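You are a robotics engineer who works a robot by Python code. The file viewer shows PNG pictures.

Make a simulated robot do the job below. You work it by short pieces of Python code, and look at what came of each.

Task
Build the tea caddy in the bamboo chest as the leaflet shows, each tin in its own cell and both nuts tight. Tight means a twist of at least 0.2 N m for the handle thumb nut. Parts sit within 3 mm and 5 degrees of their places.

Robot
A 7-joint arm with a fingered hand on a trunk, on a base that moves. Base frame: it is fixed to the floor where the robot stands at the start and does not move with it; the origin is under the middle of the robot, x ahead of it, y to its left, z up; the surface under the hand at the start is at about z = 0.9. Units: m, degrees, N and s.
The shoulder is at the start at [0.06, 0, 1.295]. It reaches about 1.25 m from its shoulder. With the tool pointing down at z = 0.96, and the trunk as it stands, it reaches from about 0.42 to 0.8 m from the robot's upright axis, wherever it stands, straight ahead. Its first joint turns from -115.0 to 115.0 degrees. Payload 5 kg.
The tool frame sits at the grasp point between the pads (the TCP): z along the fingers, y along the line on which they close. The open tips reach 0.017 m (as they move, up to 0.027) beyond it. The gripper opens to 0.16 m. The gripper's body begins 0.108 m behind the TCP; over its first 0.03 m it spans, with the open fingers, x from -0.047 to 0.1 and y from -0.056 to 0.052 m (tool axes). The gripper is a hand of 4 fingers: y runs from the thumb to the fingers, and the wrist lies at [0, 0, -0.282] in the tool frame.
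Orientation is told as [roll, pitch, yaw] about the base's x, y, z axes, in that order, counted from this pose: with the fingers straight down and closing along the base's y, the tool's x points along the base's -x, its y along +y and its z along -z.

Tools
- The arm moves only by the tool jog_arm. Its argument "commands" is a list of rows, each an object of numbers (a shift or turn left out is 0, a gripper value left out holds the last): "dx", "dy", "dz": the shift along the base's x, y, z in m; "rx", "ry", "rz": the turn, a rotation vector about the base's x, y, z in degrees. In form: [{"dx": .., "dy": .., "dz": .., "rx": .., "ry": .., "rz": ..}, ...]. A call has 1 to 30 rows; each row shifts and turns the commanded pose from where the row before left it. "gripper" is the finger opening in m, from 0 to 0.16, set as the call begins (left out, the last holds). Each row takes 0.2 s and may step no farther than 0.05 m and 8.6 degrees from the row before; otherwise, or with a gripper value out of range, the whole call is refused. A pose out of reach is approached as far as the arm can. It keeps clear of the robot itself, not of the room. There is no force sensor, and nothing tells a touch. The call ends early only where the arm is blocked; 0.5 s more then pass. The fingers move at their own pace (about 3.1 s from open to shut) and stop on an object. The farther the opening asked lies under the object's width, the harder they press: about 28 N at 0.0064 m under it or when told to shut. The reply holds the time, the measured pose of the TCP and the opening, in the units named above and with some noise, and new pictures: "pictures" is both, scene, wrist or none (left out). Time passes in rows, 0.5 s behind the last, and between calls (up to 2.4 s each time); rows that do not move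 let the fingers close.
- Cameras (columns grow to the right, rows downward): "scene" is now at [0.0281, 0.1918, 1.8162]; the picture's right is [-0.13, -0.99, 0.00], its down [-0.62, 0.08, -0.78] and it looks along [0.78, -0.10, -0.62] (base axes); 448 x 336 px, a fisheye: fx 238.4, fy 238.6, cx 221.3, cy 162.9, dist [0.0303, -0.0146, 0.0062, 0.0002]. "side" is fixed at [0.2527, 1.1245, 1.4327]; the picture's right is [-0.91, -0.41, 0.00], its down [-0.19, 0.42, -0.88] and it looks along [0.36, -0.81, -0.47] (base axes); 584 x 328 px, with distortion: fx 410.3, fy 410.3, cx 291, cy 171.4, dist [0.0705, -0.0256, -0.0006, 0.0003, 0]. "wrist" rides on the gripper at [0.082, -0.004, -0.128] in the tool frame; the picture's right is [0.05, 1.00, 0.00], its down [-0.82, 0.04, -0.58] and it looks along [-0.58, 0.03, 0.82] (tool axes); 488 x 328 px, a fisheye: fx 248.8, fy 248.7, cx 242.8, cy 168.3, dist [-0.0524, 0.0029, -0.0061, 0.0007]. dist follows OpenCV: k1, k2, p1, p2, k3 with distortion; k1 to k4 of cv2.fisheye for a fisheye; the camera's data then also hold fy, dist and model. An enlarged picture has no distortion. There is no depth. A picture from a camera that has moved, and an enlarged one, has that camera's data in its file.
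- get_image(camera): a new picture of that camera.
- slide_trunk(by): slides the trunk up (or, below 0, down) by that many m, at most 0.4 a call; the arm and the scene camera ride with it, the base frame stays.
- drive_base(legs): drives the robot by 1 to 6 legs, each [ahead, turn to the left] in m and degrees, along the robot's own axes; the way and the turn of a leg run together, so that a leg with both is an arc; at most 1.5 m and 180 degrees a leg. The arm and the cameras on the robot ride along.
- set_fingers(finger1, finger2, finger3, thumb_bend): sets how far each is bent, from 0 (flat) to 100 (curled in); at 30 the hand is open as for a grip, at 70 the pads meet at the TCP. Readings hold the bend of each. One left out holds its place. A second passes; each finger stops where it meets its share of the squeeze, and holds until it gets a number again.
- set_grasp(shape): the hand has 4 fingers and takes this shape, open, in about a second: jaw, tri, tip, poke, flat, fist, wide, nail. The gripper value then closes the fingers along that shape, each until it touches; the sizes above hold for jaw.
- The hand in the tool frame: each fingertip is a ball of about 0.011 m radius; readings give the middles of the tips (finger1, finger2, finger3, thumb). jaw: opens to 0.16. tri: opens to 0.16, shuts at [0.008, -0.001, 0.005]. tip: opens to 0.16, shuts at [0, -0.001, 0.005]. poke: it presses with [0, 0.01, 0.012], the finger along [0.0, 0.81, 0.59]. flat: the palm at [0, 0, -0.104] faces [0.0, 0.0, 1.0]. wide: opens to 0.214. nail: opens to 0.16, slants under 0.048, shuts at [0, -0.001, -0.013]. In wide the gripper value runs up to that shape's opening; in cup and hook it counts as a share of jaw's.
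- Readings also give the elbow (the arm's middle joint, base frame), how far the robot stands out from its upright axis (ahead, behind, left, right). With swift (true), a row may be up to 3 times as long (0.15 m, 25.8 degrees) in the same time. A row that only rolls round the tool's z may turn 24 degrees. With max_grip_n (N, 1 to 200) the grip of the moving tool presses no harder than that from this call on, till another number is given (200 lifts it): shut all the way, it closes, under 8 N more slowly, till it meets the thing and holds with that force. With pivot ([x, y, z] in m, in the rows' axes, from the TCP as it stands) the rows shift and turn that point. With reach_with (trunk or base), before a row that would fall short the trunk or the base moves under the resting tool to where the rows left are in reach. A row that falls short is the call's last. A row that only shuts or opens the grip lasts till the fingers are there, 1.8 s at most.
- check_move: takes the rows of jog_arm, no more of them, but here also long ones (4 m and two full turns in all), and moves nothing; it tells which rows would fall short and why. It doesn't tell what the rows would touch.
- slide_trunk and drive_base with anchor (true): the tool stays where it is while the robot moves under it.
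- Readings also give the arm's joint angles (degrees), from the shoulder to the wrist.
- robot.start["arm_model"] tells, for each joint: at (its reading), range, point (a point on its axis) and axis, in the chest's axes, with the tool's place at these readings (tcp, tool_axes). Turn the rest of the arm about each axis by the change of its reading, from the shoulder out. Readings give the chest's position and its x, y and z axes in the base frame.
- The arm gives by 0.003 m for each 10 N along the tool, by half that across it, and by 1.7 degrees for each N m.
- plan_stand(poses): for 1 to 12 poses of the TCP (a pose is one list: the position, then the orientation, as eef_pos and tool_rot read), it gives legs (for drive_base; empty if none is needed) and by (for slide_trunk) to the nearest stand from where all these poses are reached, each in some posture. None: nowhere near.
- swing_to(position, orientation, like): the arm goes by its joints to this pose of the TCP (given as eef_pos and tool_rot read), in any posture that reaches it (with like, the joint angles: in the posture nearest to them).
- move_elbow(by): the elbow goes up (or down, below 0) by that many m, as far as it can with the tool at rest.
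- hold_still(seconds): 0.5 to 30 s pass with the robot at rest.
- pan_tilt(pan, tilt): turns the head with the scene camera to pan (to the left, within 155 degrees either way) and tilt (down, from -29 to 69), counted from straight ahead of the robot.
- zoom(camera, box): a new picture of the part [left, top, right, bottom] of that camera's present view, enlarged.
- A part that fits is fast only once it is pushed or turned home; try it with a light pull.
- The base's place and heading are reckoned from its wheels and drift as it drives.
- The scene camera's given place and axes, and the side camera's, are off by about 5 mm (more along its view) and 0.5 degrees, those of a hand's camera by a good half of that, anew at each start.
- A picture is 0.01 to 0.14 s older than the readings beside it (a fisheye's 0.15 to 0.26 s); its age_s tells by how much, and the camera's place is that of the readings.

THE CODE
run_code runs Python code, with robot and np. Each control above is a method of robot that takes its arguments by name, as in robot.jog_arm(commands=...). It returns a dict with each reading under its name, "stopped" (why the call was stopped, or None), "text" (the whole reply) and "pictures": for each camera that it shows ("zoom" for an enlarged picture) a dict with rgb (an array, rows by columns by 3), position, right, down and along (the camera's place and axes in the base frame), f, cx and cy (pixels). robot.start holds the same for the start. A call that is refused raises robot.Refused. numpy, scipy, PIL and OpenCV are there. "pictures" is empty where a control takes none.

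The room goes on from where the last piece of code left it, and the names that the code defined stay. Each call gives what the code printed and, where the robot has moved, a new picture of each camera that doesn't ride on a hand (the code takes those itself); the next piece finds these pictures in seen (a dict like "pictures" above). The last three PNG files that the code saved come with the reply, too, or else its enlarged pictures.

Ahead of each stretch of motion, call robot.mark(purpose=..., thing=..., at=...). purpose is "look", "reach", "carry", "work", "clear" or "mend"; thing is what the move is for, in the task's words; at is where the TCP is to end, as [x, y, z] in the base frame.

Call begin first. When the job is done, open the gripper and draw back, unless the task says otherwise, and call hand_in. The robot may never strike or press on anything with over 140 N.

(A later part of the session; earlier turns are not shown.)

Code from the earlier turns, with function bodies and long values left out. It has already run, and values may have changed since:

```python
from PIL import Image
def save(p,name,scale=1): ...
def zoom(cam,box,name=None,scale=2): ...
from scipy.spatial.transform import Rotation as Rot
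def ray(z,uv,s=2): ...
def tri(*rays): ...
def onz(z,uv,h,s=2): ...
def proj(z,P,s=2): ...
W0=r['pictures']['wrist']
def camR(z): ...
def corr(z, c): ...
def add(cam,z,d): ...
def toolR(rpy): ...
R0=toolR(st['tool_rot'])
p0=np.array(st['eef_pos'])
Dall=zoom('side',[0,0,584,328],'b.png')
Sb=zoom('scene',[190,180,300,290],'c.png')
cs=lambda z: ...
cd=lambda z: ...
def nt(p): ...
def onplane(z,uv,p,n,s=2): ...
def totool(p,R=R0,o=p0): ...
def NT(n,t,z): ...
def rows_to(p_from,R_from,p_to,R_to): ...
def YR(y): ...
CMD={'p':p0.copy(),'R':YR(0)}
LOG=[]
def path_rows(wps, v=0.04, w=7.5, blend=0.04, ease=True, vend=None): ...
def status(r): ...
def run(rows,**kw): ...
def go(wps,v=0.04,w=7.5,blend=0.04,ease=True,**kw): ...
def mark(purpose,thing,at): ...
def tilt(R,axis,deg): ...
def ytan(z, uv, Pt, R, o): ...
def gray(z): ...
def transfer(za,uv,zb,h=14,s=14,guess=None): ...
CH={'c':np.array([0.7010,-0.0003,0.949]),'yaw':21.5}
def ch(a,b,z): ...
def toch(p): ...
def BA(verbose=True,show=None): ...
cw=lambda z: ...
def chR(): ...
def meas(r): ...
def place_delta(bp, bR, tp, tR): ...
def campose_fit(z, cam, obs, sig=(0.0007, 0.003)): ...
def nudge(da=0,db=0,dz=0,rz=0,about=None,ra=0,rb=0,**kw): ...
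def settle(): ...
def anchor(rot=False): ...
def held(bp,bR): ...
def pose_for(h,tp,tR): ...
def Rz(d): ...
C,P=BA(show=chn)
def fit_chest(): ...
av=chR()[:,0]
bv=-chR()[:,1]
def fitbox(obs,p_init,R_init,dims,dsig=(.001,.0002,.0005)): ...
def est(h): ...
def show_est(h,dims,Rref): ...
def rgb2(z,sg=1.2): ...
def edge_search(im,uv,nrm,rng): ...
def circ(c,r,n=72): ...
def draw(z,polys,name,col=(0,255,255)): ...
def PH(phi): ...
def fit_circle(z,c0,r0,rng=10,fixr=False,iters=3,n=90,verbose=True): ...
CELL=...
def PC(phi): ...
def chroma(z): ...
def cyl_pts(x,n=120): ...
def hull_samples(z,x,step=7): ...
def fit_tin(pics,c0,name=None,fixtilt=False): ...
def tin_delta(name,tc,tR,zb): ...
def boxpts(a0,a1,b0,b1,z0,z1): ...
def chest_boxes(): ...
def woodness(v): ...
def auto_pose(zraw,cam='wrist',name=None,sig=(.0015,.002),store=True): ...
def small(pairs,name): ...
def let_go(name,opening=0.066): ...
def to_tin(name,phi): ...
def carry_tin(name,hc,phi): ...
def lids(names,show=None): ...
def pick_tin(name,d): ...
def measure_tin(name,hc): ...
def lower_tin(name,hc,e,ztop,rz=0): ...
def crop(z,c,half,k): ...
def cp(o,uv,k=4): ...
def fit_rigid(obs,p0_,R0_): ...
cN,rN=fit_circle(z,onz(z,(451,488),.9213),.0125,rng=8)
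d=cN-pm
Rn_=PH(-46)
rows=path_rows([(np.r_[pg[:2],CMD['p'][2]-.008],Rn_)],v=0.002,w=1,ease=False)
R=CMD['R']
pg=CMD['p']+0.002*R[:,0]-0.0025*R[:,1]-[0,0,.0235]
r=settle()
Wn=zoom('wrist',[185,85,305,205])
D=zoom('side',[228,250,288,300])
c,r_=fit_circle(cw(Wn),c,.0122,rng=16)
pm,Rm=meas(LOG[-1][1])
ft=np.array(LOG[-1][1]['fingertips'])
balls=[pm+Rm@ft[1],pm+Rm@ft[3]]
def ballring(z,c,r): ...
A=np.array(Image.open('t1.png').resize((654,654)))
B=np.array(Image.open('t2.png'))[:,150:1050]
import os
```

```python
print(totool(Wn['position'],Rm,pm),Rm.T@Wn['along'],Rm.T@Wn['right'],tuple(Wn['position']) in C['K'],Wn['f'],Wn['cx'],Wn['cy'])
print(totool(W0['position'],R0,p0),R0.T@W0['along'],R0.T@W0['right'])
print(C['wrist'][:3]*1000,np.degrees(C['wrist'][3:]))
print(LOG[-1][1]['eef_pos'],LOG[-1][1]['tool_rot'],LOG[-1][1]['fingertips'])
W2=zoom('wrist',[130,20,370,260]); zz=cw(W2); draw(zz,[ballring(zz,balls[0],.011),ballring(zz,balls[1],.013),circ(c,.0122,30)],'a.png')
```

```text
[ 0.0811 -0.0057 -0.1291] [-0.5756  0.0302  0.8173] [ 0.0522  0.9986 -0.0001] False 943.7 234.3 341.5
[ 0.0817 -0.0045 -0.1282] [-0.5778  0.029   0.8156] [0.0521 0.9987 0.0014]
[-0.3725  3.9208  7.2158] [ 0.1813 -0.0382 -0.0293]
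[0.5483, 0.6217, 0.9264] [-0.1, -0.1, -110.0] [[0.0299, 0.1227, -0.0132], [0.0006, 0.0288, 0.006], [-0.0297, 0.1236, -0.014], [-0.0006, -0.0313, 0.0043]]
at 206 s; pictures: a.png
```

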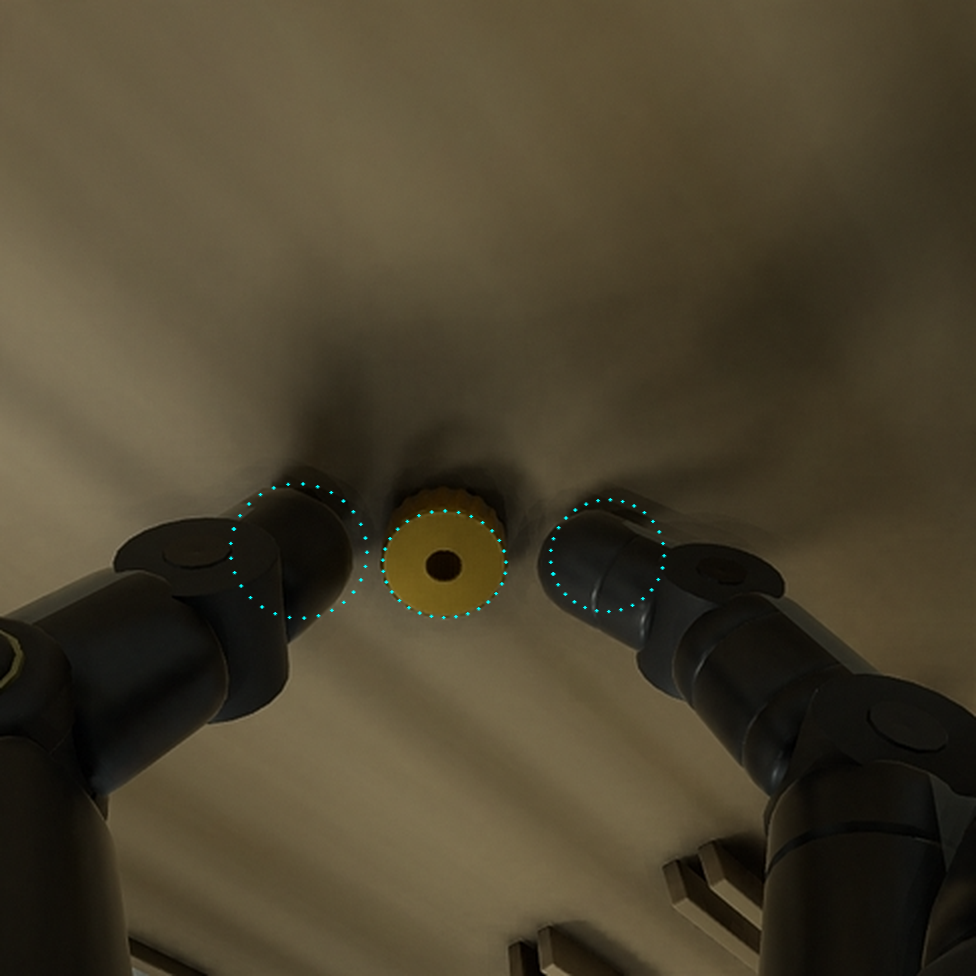

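```python
def toolcam(z):
    # the hand camera in the tool frame, from its fixed mount
    o=dict(z); al=np.array([-0.577,0.0296,0.8162]); ri=np.array([0.0521,0.9986,0.0006]); al/=np.linalg.norm(al); ri-=al*(ri@al); ri/=np.linalg.norm(ri)
    o['position']=np.array([0.0818,-0.0037,-0.1281]); o['right']=ri; o['along']=al; o['down']=np.cross(al,ri)
    return corr(o,C['wrist'])
def fit_circle_any(z,c0,r0,rng=10,n=90):
    return fit_circle(z,c0,r0,rng=rng,n=n,verbose=False)
c,r_=fit_circle_any(toolcam(Wn),np.array([-.001,-.001,.0051]),.012,rng=20); print('nut in tool',c,r_)
r=run([{}],gripper=0.0,max_grip_n=8); print(r['fingertips'])
Wg=zoom('wrist',[185,85,305,205])
mark('carry','thumb nut',ch(.137,0,.984))
r=run([{'dz':.004},{'dz':.008},{'dz':.008}]); r=settle(); print(r['fingertips'])
Wn=zoom('wrist',[185,85,305,205]); D=zoom('side',[228,240,288,290]); small([Wg,Wn,D],'a.png')
c,r_=fit_circle_any(toolcam(Wn),np.array([-.001,-.001,.0051]),.012,rng=20); print('nut in tool',c,r_)
```

```text
nut in tool [-0.002  -0.0012  0.0051] 0.011940357985614826
t 206.9 stopped None ntz [0.7649 0.3187 0.9265] err mm [-1.8246 -2.1534  1.7   ] rot err [ 0.0086  0.3161 -0.0003] w 0.0259 bend [3.0, 64.0, 1.0, 63.0]
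  joints [-59.7, 59.1, -12.7, 79.3, 16.2, 43.5, 61.1] elbow ntz [0.4328 0.2166 1.5142]
[[0.0305, 0.1215, -0.0117], [0.0003, 0.0225, 0.0059], [-0.0297, 0.1236, -0.014], [-0.0001, -0.0262, 0.004]]
t 208.0 stopped None ntz [0.7639 0.3196 0.9444] err mm [-3.1246 -1.8534 -0.4   ] rot err [-0.0256  0.2221 -0.0002] w 0.0201 bend [15.0, 66.0, 14.0, 65.0]
  joints [-60.0, 57.7, -13.1, 79.7, 15.9, 44.5, 61.4] elbow ntz [0.4288 0.21   1.5226]
t 208.5 stopped None ntz [0.764  0.3196 0.9444] err mm [-3.0246 -1.7534 -0.4   ] rot err [-0.0256  0.2221 -0.0002] w 0.0201 bend [19.0, 66.0, 17.0, 65.0]
  joints [-60.0, 57.7, -13.1, 79.7, 15.9, 44.6, 61.4] elbow ntz [0.4288 0.21   1.5226]
[[0.0303, 0.1034, 0.0006], [-0.0001, 0.0192, 0.0062], [-0.0296, 0.1067, -0.0004], [-0.0002, -0.0226, 0.0045]]
nut in tool [-0.0019 -0.0016  0.0051] 0.011813686291392175
at 209 s; pictures: scene, side, a.png
```

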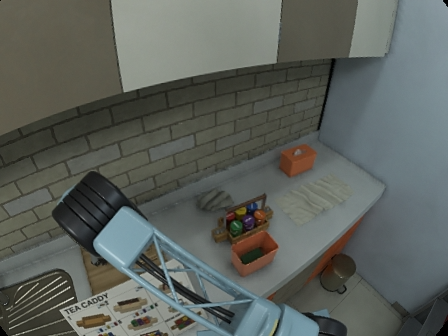

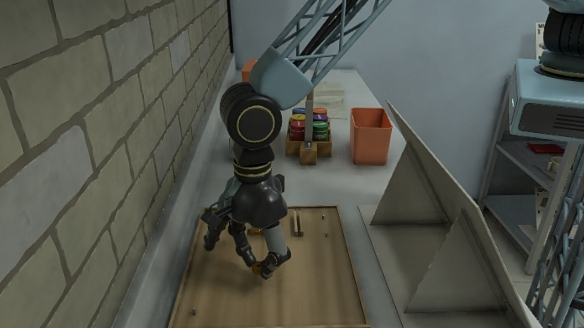

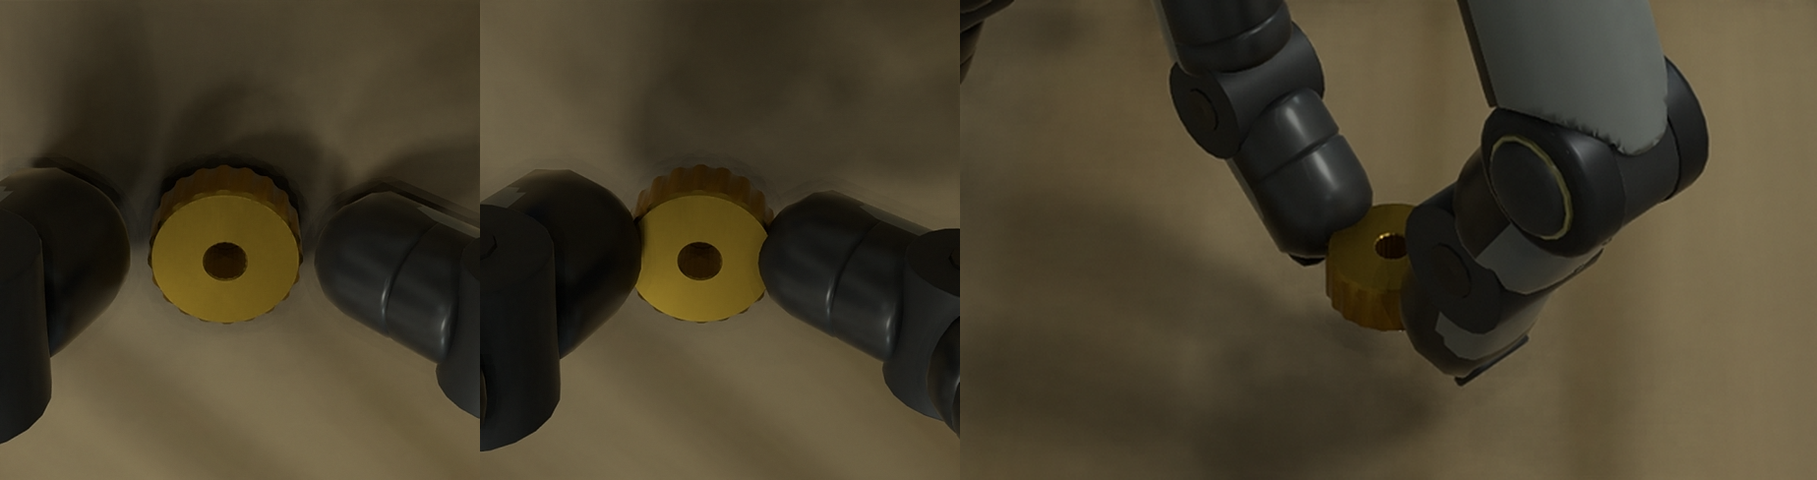

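```python
print('rag',[toch(onz(cs(Sb),uv,.905)) for uv in [(345,165),(180,221),(105,213),(75,178)]], 'rag top',toch(tri(ray(cs(Sb),(130,120)),ray(cd(Dall),(490,240)))[0]))
hn=np.array([-0.0019,-0.0016,0.0055]); SL=ch(.1372,0,.9655); SR=ch(-.1370,0,.9655)
Rp=PC(36); bias=np.array([0.003,0.0025,0])
ph=SL+[0,0,.005+.0133]-Rp@hn+bias; print(ph)
r=go([(np.r_[CMD['p'][:2],1.0],CMD['R']),(ph+0.05*av+[0,0,.02],Rp),(ph+[0,0,.006],Rp),(ph,Rp)],v=0.03,blend=0.03)
r=settle(); print(r['fingertips'])
Wn=zoom('wrist',[175,75,315,215],'a.png'); Da=zoom('side',[290,105,330,160],'b.png'); Sa=zoom('scene',[190,185,266,261],'c.png')
```

```text
rag [array([-0.0379,  0.1523,  0.905 ]), array([0.0922, 0.1608, 0.905 ]), array([0.1361, 0.192 , 0.905 ]), array([0.142 , 0.2321, 0.905 ])] rag top [0.1209 0.1761 1.0165]
[0.6532 0.1328 0.9893]
t 213.2 stopped None ntz [ 0.6428 -0.1711  0.9898] err mm [-0.3589 -4.832   0.5   ] rot err [-0.3063  0.0788 -0.4797] w 0.02 bend [27.0, 66.0, 27.0, 65.0]
  joints [-6.8, 39.2, 6.9, 112.5, -9.4, 29.0, -36.5] elbow ntz [ 0.3859 -0.1357  1.653 ]
t 213.7 stopped None ntz [ 0.6427 -0.171   0.9899] err mm [-0.5589 -4.832   0.6   ] rot err [-0.4445  0.049  -0.4801] w 0.02 bend [27.0, 66.0, 27.0, 65.0]
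  joints [-6.9, 39.2, 6.9, 112.5, -9.4, 29.0, -36.4] elbow ntz [ 0.3834 -0.1335  1.6544]
[[0.0301, 0.0961, 0.0046], [-0.0001, 0.0192, 0.0062], [-0.0303, 0.0945, 0.0052], [-0.0002, -0.0226, 0.0045]]
at 214 s; pictures: scene, side, a.png, b.png, c.png
```

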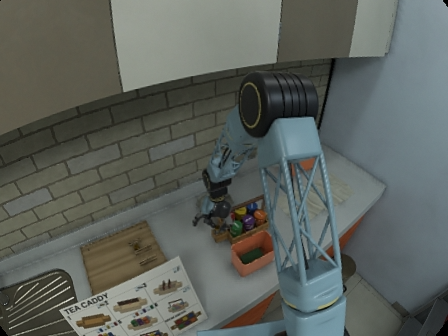

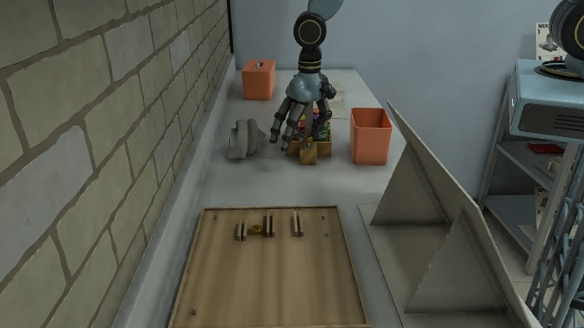

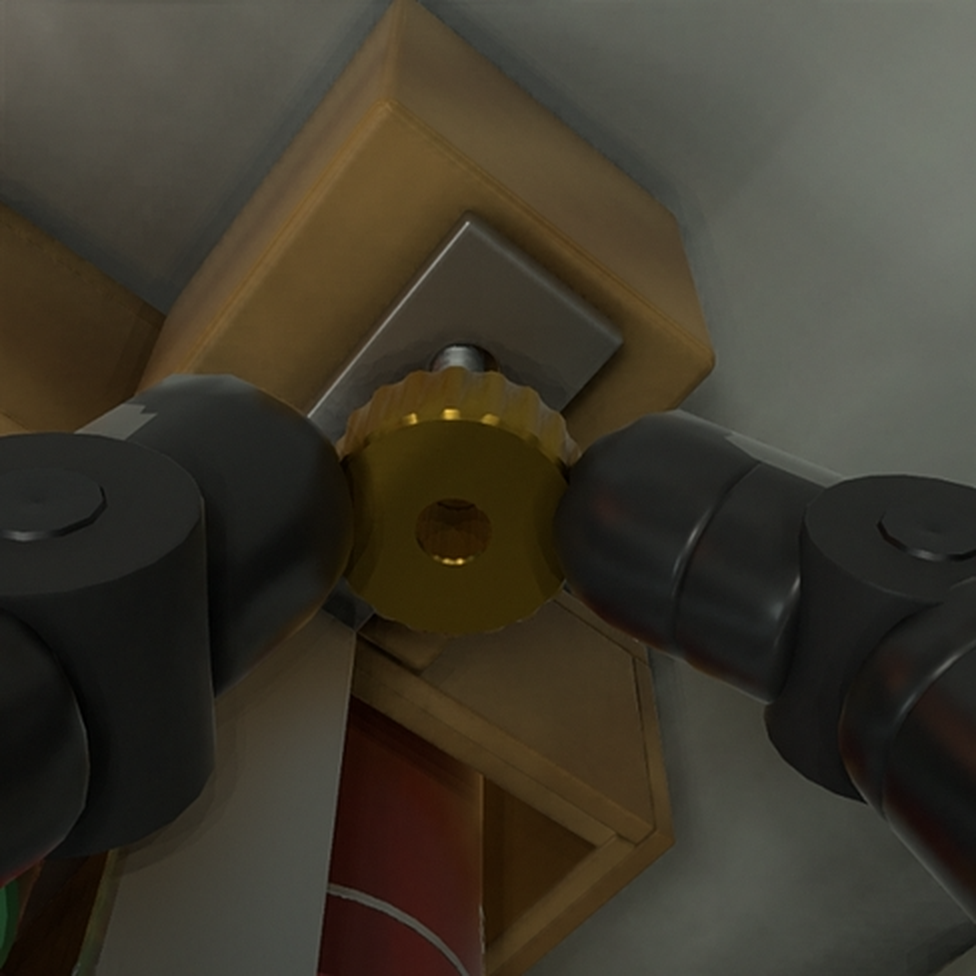

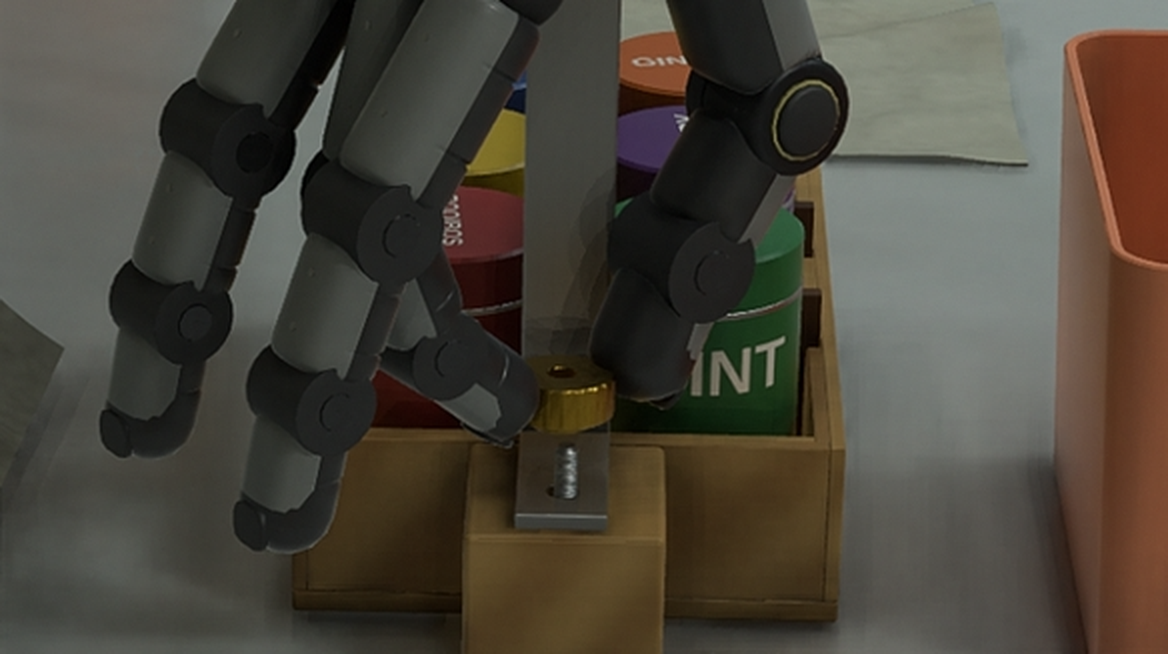

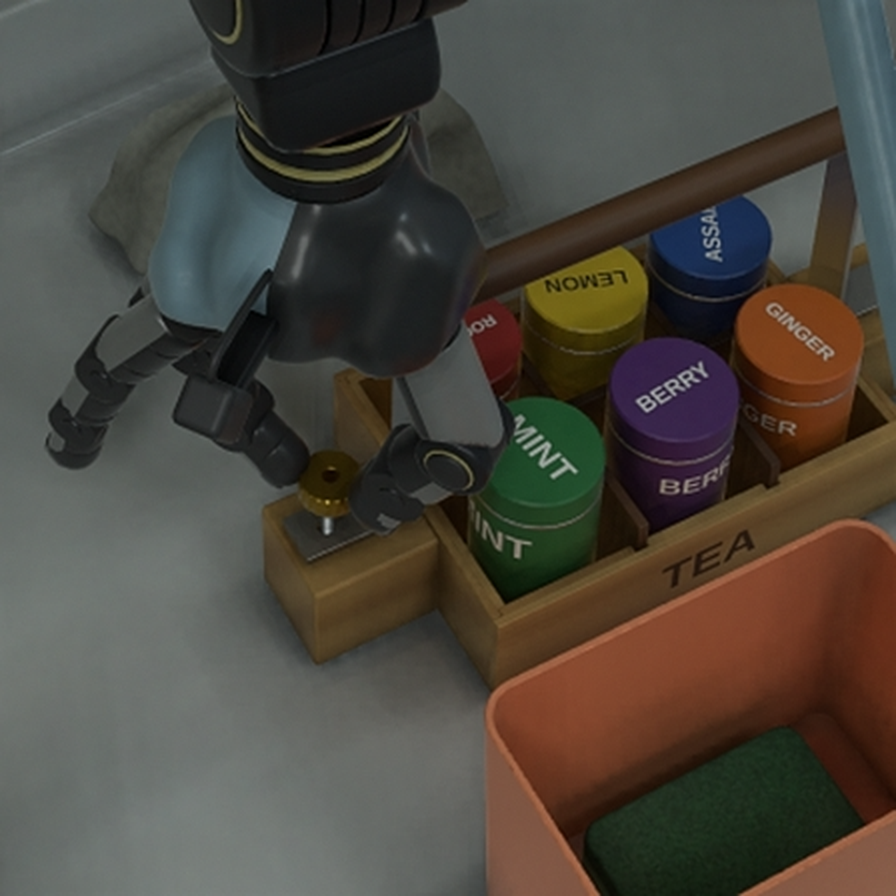

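```python
p,e=tri(ray(cs(Sa),(330,473.5)),ray(cd(Da),(561.5,372))); print('nut hole',toch(p),e)
print('stud side',toch(onplane(cd(Da),(567.5,470),ch(.1372,0,0),av)),toch(onplane(cd(Da),(568,445),ch(.1372,0,0),av)),'scene',toch(onz(cs(Sa),(327.5,532),.9537)))
print('nut bottom front',toch(onplane(cd(Da),(561,433),p+0.0122*av,av)),'top front',toch(onplane(cd(Da),(561,390),p+0.0122*av,av)))
zt=toolcam(Wn); c,r_=fit_circle_any(zt,hn,.012,rng=14); print('nut in tool',c,r_, 'hole',onz(zt,(453,532),.0055))
dx=campose_fit(None,'wrist',[(Wn,(389,100),P['eLF']),(Wn,(716,358),P['eLB']),(Wn,(675,838),P['BL'])],sig=(.0015,.002)); zz=corr(Wn,C['wrist']+dx)
print('wrist: nut',toch(onz(zz,(453,532),p[2])),'foot corners',toch(onz(zz,(470,213),.9537)),toch(onz(zz,(623,340),.9537)))
print('stud edges',[toch(onz(zz,uv,.957)) for uv in [(432,365),(490,365)]])
```

```text
nut hole [0.1356 0.0016 0.9841] [0.0004 0.0004]
stud side [ 0.1372 -0.0005  0.9593] [ 0.1372 -0.0005  0.9658] scene [ 0.1387 -0.0019  0.9537]
nut bottom front [0.1478 0.0011 0.9734] top front [0.1478 0.0013 0.9844]
nut in tool [-0.0022 -0.0016  0.0055] 0.011795902155026669 hole [-0.0023 -0.0016  0.0055]
pose fit [ 1.0213  1.1791 -1.7766] [-0.0268 -0.0466  0.1137] [0.0265 0.3039 0.3112]
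wrist: nut [0.1346 0.0015 0.9841] foot corners [ 0.1517 -0.0102  0.9537] [0.151  0.0117 0.9537]
stud edges [array([ 0.1369, -0.0037,  0.957 ]), array([0.1408, 0.0012, 0.957 ])]
at 214 s; pictures: none, as the robot has not moved
```

```python
pA=CMD['p']+0.0026*av-0.0019*bv
r=go([(pA-[0,0,.0015],CMD['R']),(pA-[0,0,.004],CMD['R'])],v=0.002,ease=False,blend=0.0005)
r=settle()
def nutviews(side='L',name='a.png'):
    Wn=zoom('wrist',[185,75,305,195]); Da=zoom('side',[290,105,330,160]); Sa=zoom('scene',[200,185,276,261])
    S=SL if side=='L' else SR
    cD=proj(cd(Da),S)[0]; cS=proj(cs(Sa),S)[0]
    W=np.array(Image.fromarray(np.asarray(Wn['rgb']).astype(np.uint8)).resize((600,600),Image.LANCZOS))
    Image.fromarray(np.hstack([W,crop(Da,cD,100,6),crop(Sa,cS,75,8)])).save(name)
    return Wn,Da,Sa
Wn,Da,Sa=nutviews()
```

```text
t 214.6 stopped None ntz [ 0.6413 -0.1658  0.9849] err mm [-1.3419 -2.4604 -0.4   ] rot err [-0.4445  0.049  -0.4801] w 0.02 bend [27.0, 66.0, 27.0, 65.0]
  joints [-7.3, 39.4, 6.7, 112.8, -9.5, 28.4, -36.0] elbow ntz [ 0.3886 -0.1349  1.6537]
t 215.1 stopped None ntz [ 0.6414 -0.1659  0.9852] err mm [-1.2419 -2.5604 -0.1   ] rot err [-0.4445  0.049  -0.4801] w 0.02 bend [27.0, 66.0, 27.0, 65.0]
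  joints [-7.3, 39.4, 6.7, 112.8, -9.5, 28.4, -36.0] elbow ntz [ 0.3894 -0.1342  1.6523]
crop origin (2x px) 464 344 zoom 3.0
crop origin (2x px) 136 428 zoom 4.0
at 215 s; pictures: scene, side, a.png
```

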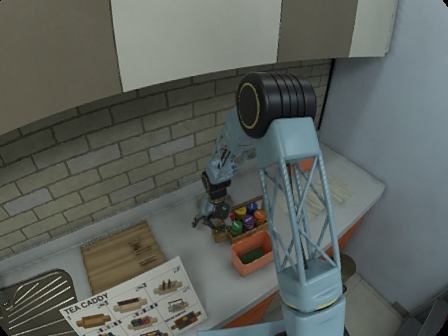

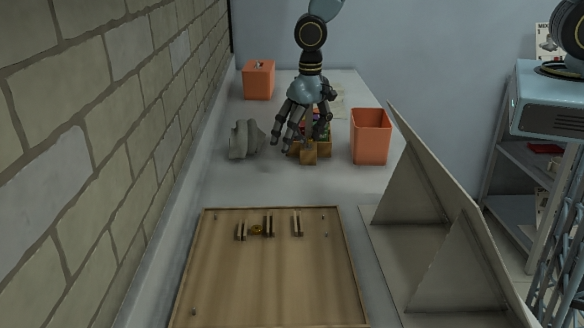

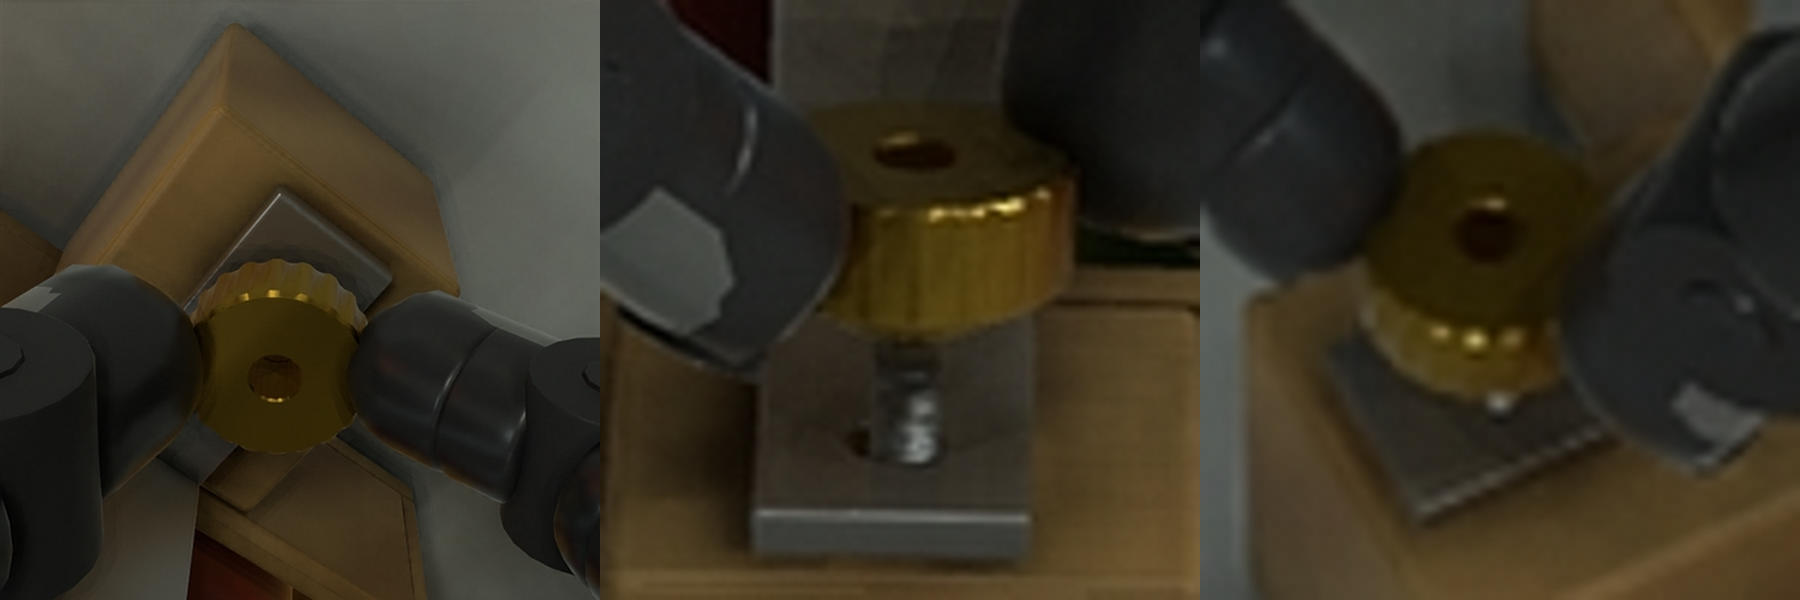

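```python
p,e=tri(ray(cs(Sa),cp((136,428),(290,231),4)),ray(cd(Da),cp((464,344),(314,153),3))); print('nut hole',toch(p),e)
k=976/600
dx=campose_fit(None,'wrist',[(Wn,(223*k,108*k),P['eLF']),(Wn,(280*k,187*k),ch(.1514,-.0102,.9537)),(Wn,(392*k,274*k),ch(.1512,.0117,.9537))],sig=(.0015,.002)); zz=corr(Wn,C['wrist']+dx)
print('wrist: nut',toch(onz(zz,(275*k,378*k),p[2])))
print('stud',toch(P['sLt']),toch(P['sLb']))
```

```text
nut hole [ 0.1392 -0.0004  0.9796] [0. 0.]
pose fit [-0.2782  0.5071 -3.4539] [ 0.0012 -0.0069  0.0248] [0.4211 0.1622 0.2787]
wrist: nut [ 0.1382 -0.0003  0.9796]
stud [ 0.137  -0.0002  0.9651] [0.1379 0.     0.9498]
at 215 s; pictures: none, as the robot has not moved
```

```python
mark('work','thumb nut',CMD['p']-[0,0,.004])
pA=CMD['p']-0.0007*av+0.0002*bv
r=go([(pA-[0,0,.0005],CMD['R']),(pA-[0,0,.004],CMD['R'])],v=0.0015,ease=False,blend=0.0002)
r=settle(); print(r['fingertips'])
Wn,Da,Sa=nutviews()
c,r_=fit_circle_any(toolcam(Wn),hn,.012,rng=14); print('nut in tool',c,r_)
```

```text
t 216.1 stopped None ntz [ 0.6407 -0.1685  0.9813] err mm [-1.1833 -4.5815  0.    ] rot err [-0.4445  0.049  -0.4801] w 0.0202 bend [27.0, 66.0, 27.0, 65.0]
  joints [-7.3, 39.9, 6.6, 112.7, -9.6, 28.0, -36.0] elbow ntz [ 0.3886 -0.1305  1.6511]
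t 216.6 stopped None ntz [ 0.6406 -0.1684  0.9814] err mm [-1.2833 -4.4815  0.1   ] rot err [-0.4445  0.049  -0.4801] w 0.0202 bend [27.0, 66.0, 27.0, 65.0]
  joints [-7.3, 39.9, 6.6, 112.7, -9.6, 28.0, -36.0] elbow ntz [ 0.3886 -0.1305  1.6511]
[[0.0301, 0.0961, 0.0046], [-0.0001, 0.0192, 0.0062], [-0.0303, 0.0945, 0.0052], [-0.0002, -0.0226, 0.0045]]
crop origin (2x px) 464 344 zoom 3.0
crop origin (2x px) 136 428 zoom 4.0
nut in tool [-0.0023 -0.0015  0.0055] 0.01197978549826015
at 217 s; pictures: scene, side, a.png
```

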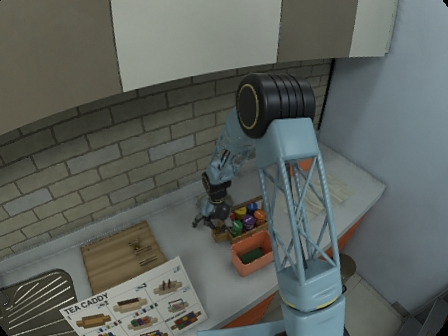

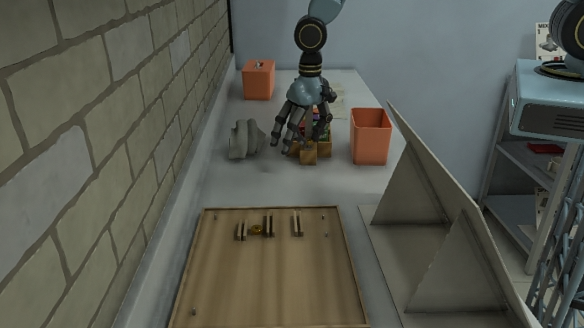

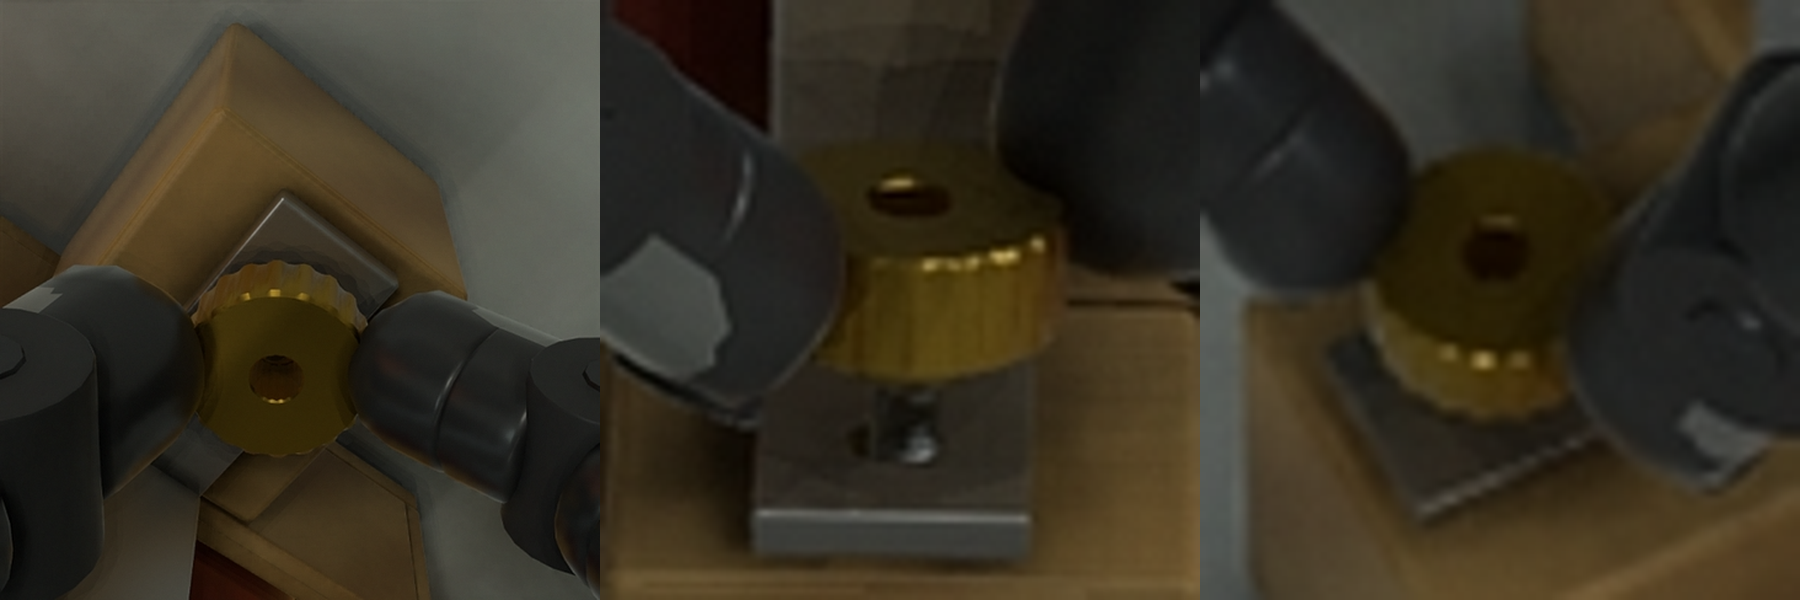

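```python
r=run([{'dz':-.001},{'dz':-.001}]); r=settle()
Wn,Da,Sa=nutviews()
c,r_=fit_circle_any(toolcam(Wn),hn,.012,rng=14); print('nut in tool',c,r_)
```

```text
t 217.3 stopped None ntz [ 0.6404 -0.1667  0.9789] err mm [-2.1833 -3.0815 -0.4   ] rot err [-0.4445  0.049  -0.4801] w 0.0202 bend [27.0, 66.0, 27.0, 64.0]
  joints [-7.3, 40.0, 6.6, 112.7, -9.6, 27.9, -36.0] elbow ntz [ 0.3924 -0.1341  1.6482]
t 217.8 stopped None ntz [ 0.6403 -0.1667  0.979 ] err mm [-2.2833 -3.0815 -0.3   ] rot err [-0.4445  0.049  -0.4801] w 0.0202 bend [27.0, 66.0, 27.0, 64.0]
  joints [-7.3, 40.0, 6.6, 112.7, -9.6, 27.9, -36.0] elbow ntz [ 0.3924 -0.1341  1.6482]
crop origin (2x px) 464 344 zoom 3.0
crop origin (2x px) 136 428 zoom 4.0
nut in tool [-0.0023 -0.0016  0.0055] 0.011993661579754325
at 218 s; pictures: scene, side, a.png
```

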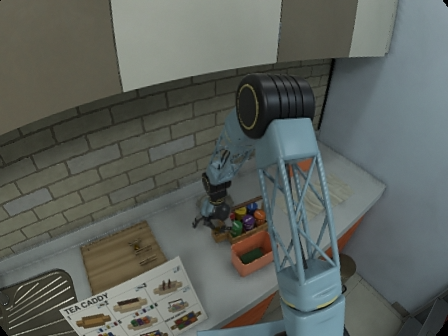

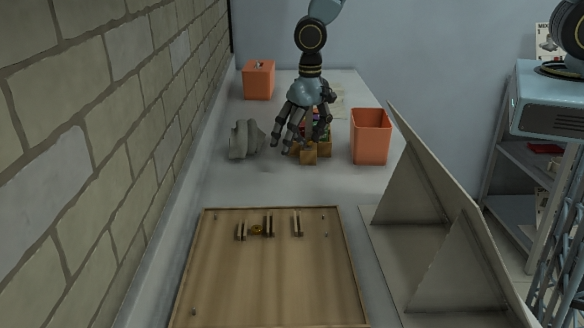

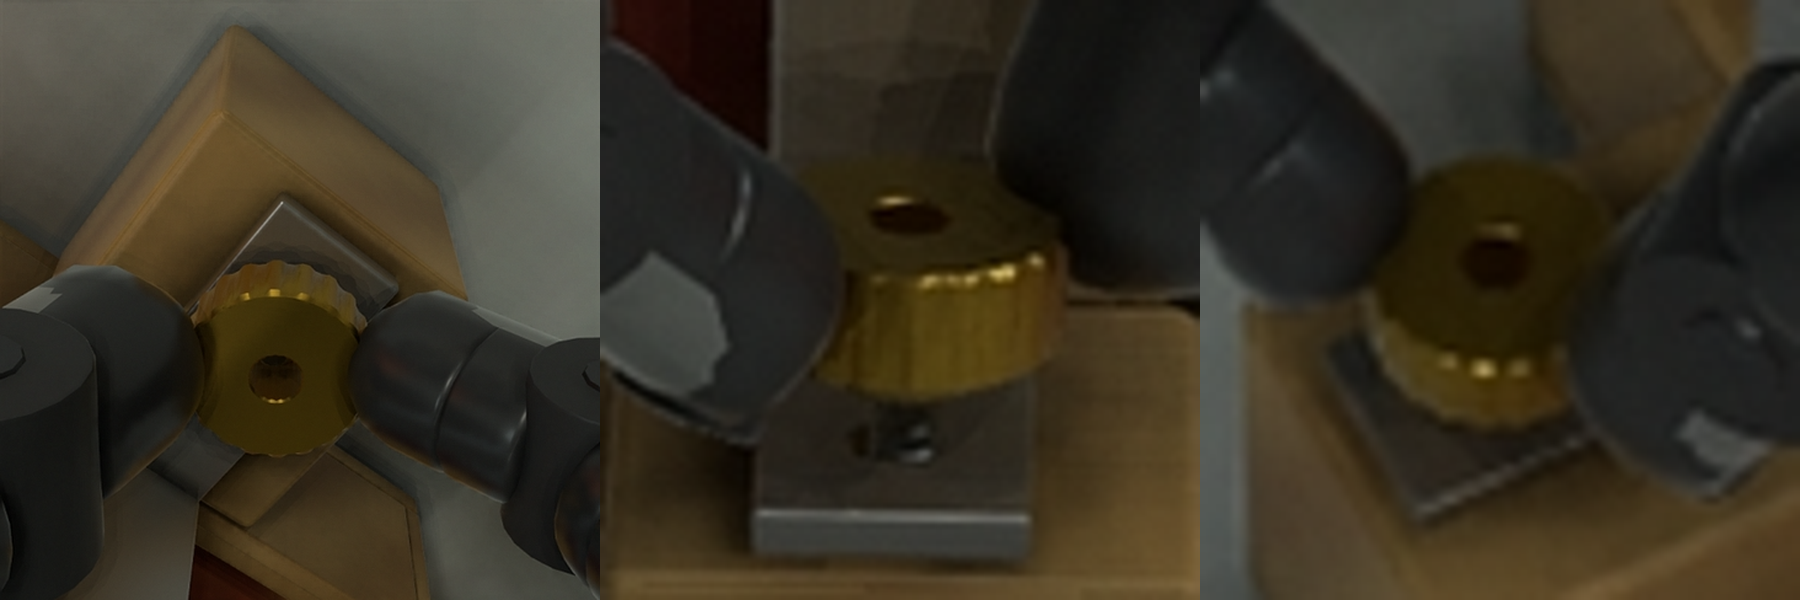

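```python
r=run([{'dz':-.001},{'dz':-.001}]); r=settle()
Wn,Da,Sa=nutviews()
c,r_=fit_circle_any(toolcam(Wn),hn,.012,rng=14); print('nut in tool',c,r_)
```

```text
t 218.6 stopped None ntz [ 0.6399 -0.1666  0.9768] err mm [-2.6833 -3.1815 -0.5   ] rot err [-0.4445  0.049  -0.4801] w 0.0203 bend [27.0, 66.0, 27.0, 64.0]
  joints [-7.3, 40.2, 6.6, 112.7, -9.7, 27.8, -36.0] elbow ntz [ 0.3898 -0.1377  1.6455]
t 219.1 stopped None ntz [ 0.6399 -0.1668  0.9763] err mm [-2.5833 -3.3815 -1.    ] rot err [ 0.1383  0.0297 -0.4795] w 0.0203 bend [27.0, 66.0, 27.0, 64.0]
  joints [-6.8, 40.3, 7.0, 112.8, -9.4, 27.5, -36.4] elbow ntz [ 0.3923 -0.1386  1.6498]
crop origin (2x px) 464 344 zoom 3.0
crop origin (2x px) 136 428 zoom 4.0
nut in tool [-0.0021 -0.0017  0.0055] 0.011910498261081648
at 219 s; pictures: scene, side, a.png
```

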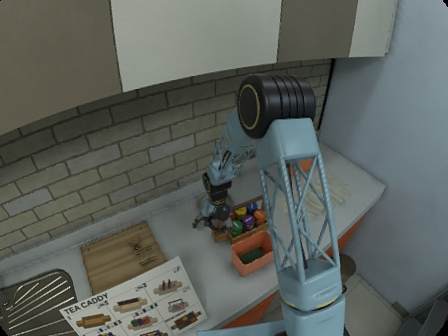

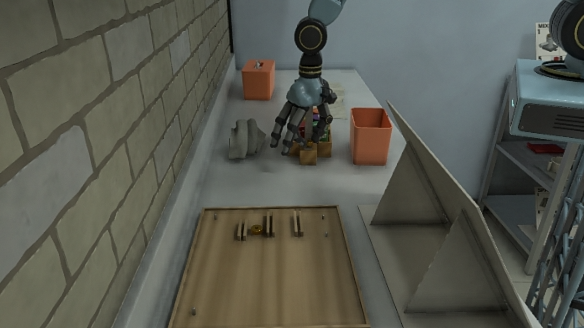

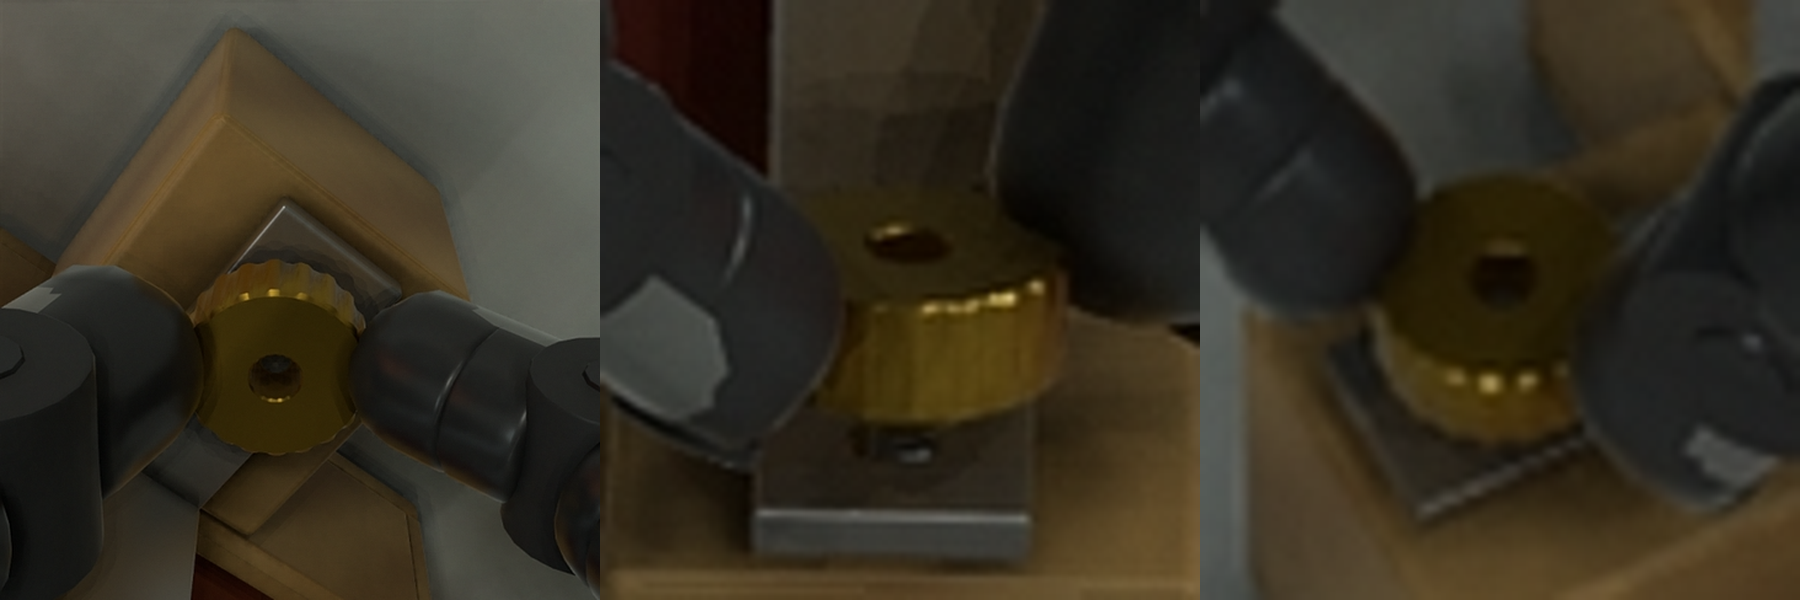

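```python
def seg(a,b,r,n=7): return [(np.array(a)+(np.array(b)-np.array(a))*t,r) for t in np.linspace(0,1,n)]
def hand_spheres(w,spare):
    k=(w-0.021)/2
    S=[]
    F=[(0,.040,-.112),(0,.056+.45*k,-.0505),(0,.0418+.8*k,-.012),(0,.0215+k,.006)]
    S+=seg(F[0],F[1],.0135)+seg(F[1],F[2],.012)+seg(F[2],F[3],.011)
    for j in (1,2): S+=[(np.array(F[j])+[dx,0,0],.0115) for dx in(-.004,.004)]
    T=[(0,-.038,-.108),(0,-.0586-.45*k,-.0484),(0,-.0334-.8*k,-.0173),(0,-.0235-k,.004)]
    S+=seg(T[0],T[1],.017)+seg(T[1],T[2],.0145)+seg(T[2],T[3],.013)
    for j in (1,2): S+=[(np.array(T[j])+[dx,0,0],.0135) for dx in(-.0055,.0055)]
    for x in(-.03,.03):
        Q=[(x,.04,-.112),(x,.083,-.066),(x,.108,-.033),(x,.124,-.013)] if spare==0 else [(x,.04,-.112),(x,.073,-.058),(x,.089,-.018),(x,.095,.005)]
        S+=seg(Q[0],Q[1],.0135)+seg(Q[1],Q[2],.0125)+seg(Q[2],Q[3],.0115)
    for x in np.linspace(-.044,.044,12):
        for y in np.linspace(-.051,.051,12):
            for z in(-.110,-.135,-.16): S.append((np.array([x,y,z]),.006))
    for x in np.linspace(.05,.088,5): S.append((np.array([x,-.004,-.126]),.018))
    return np.array([s[0] for s in S]),np.array([s[1] for s in S])
def sdbox(p,lo,hi):
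    c=(np.array(lo)+hi)/2; h=(np.array(hi)-lo)/2; q=np.abs(p-c)-h; return np.linalg.norm(np.maximum(q,0),axis=1)+np.minimum(q.max(1),0)
def sdcyl(p,a,b,r,z0,z1):
    q=np.stack([np.hypot(p[:,0]-a,p[:,1]-b)-r,np.abs(p[:,2]-(z0+z1)/2)-(z1-z0)/2],1); return np.linalg.norm(np.maximum(q,0),axis=1)+np.minimum(q.max(1),0)
def clearance(p,R,w,spare):
    c,r=hand_spheres(w,spare); X=p+c@R.T; d=X-CH['c']; Q=np.stack([d@av,d@bv,X[:,2]],1); o={}
    o['upright']=np.minimum(sdbox(Q,(.0995,-.0105,.95),(.103,.0125,1.0765)),sdbox(Q,(-.103,-.0115,.95),(-.0995,.012,1.0765)))
    o['bar']=np.sqrt(np.maximum(np.abs(Q[:,0])-.1,0)**2+Q[:,1]**2+(Q[:,2]-1.0655)**2)-.0105
    o['tins']=np.min([sdcyl(Q,*CELL[n],.0257,.91,.9928) for n in CELL],0)
    o['chest']=sdbox(Q,(-.099,-.068,.9),(.099,.068,.9502)); o['div']=sdbox(Q,(-.095,-.064,.9),(.095,.064,.964))
    o['bin']=sdbox(Q,(-.05,-.24,.9),(.135,-.123,1.02)); o['rag']=sdbox(Q,(-.04,.15,.9),(.14,.3,.97)); o['counter']=Q[:,2]-.905
    m={k:(v-r).min() for k,v in o.items()}; k=min(m,key=m.get); return m[k],k
def nutpose(S,phi,th,zc):
    # pinch on the stud's axis; th>0 leans the palm toward tool +x
    R0_=PC(phi); R=R0_@Rot.from_rotvec([0,-th,0],degrees=True).as_matrix()
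    return np.r_[S[:2],zc]-R@np.array([0,-.001,.005]),R
p,R=nutpose(SL,0,15,.965); print('palm offset a',(-R[:,2])@av)
for side,S,sg in(('L',SL,1),('R',SR,-1)):
  for th in(10,20,30,40):
    out=[]
    for phi in range(-80,81,10):
        m=min(clearance(*nutpose(S,phi,sg*th,.965),w,sp) for w,sp in((.021,1),(.036,0),(.021,0)))
        out.append('%d:%d%s'%(phi,round(m[0]*1000),m[1][0]))
    print(side,th,' '.join(out))
print('now',clearance(*meas(LOG[-1][1]),.02,1))
```

```text
palm offset a 0.25881904510252074
L 10 -80:-21b -70:-17b -60:-17t -50:-21t -40:-15t -30:-4d -20:4u -10:7u 0:8u 10:7u 20:5u 30:4u 40:3u 50:-1u 60:-7u 70:-12u 80:-15u
L 20 -80:-21d -70:-16d -60:-18t -50:-21t -40:-13t -30:1t -20:9d -10:11r 0:22r 10:20u 20:16u 30:12u 40:7u 50:2u 60:-3u 70:-9u 80:-14u
L 30 -80:-25d -70:-18d -60:-18t -50:-20t -40:-11t -30:2t -20:9r -10:12r 0:24u 10:20u 20:16u 30:12u 40:7u 50:2u 60:-3u 70:-7u 80:-11u
L 40 -80:-30d -70:-21d -60:-17t -50:-19t -40:-9t -30:4t -20:9r -10:11r 0:24u 10:20u 20:16u 30:12u 40:7u 50:2u 60:-3u 70:-7u 80:-10u
R 10 -80:-15u -70:-13u -60:-7u -50:-2u -40:3u -30:4u -20:4u -10:7u 0:8u 10:7u 20:4u 30:-4d 40:-15t 50:-21t 60:-17t 70:-17b 80:-21b
R 20 -80:-14u -70:-10u -60:-4u -50:1u -40:6u -30:11u -20:15u -10:19u 0:20u 10:17d 20:9d 30:1t 40:-13t 50:-21t 60:-18t 70:-16d 80:-21d
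R 30 -80:-12u -70:-8u -60:-4u -50:1u -40:6u -30:11u -20:16u -10:19u 0:23u 10:19d 20:12d 30:2t 40:-11t 50:-20t 60:-18t 70:-18d 80:-25d
R 40 -80:-11u -70:-7u -60:-4u -50:1u -40:6u -30:12u -20:16u -10:20u 0:23u 10:20u 20:16d 30:4t 40:-9t 50:-19t 60:-17t 70:-21d 80:-30d
now (np.float64(0.0037125572060730024), 'upright')
at 219 s; pictures: none, as the robot has not moved
```

```python
print(CMD)
nutviews(1,'n0.png') if False else None
```

```text
{'p': array([0.6509, 0.134 , 0.9773]), 'R': array([[-0.8423,  0.5391, -0.    ],
       [ 0.5391,  0.8423, -0.    ],
       [ 0.    ,  0.    , -1.    ]])}
at 219 s; pictures: none, as the robot has not moved
```

```python
Wn,Da,Sa=nutviews('L','a.png')
r=LOG[-1][1]; print({k:v for k,v in r.items() if k not in('pictures','text')})
pm,Rm=meas(r); print(pm,SL,SR,toch(pm),toch(SL))
Z=zoom('side',[250,60,370,170],'b.png')
```

```text
crop origin (2x px) 464 344 zoom 3.0
crop origin (2x px) 136 428 zoom 4.0
{'stopped': None, 'time': 219.1, 'eef_pos': [0.6483, 0.1306, 0.9763], 'tool_rot': [0.1, 0.1, -33.1], 'width': 0.0203, 'shape': 'tip', 'bend': [27.0, 66.0, 27.0, 64.0], 'fingertips': [[0.0301, 0.0961, 0.0046], [-0.0001, 0.0192, 0.0062], [-0.0303, 0.0945, 0.0052], [-0.0002, -0.0226, 0.0045]], 'joint angles': [-6.8, 40.3, 7.0, 112.8, -9.4, 27.5, -36.4], 'elbow': [0.4134, 0.0474, 1.6498], 'trunk travel left (down, up)': [-0.65, 0.34], 'robot x, y, heading': [-0.0028, 0.0005, -0.2], 'stands out': [0.742, 0.31, 0.35, 0.35], 'chest position': [-0.0006, -0.0003, 1.2945], 'chest axes': [[1.0, -0.0001, -0.0001], [0.0001, 1.0, -0.0002], [0.0001, 0.0002, 1.0]], 'head pan, tilt': [-7.5, 38.5]}
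[0.6483 0.1306 0.9763] [0.6509 0.128  0.9655] [ 0.7509 -0.1274  0.9655] [ 0.1406 -0.0015  0.9763] [0.1372 0.     0.9655]
at 219 s; pictures: a.png, b.png
```

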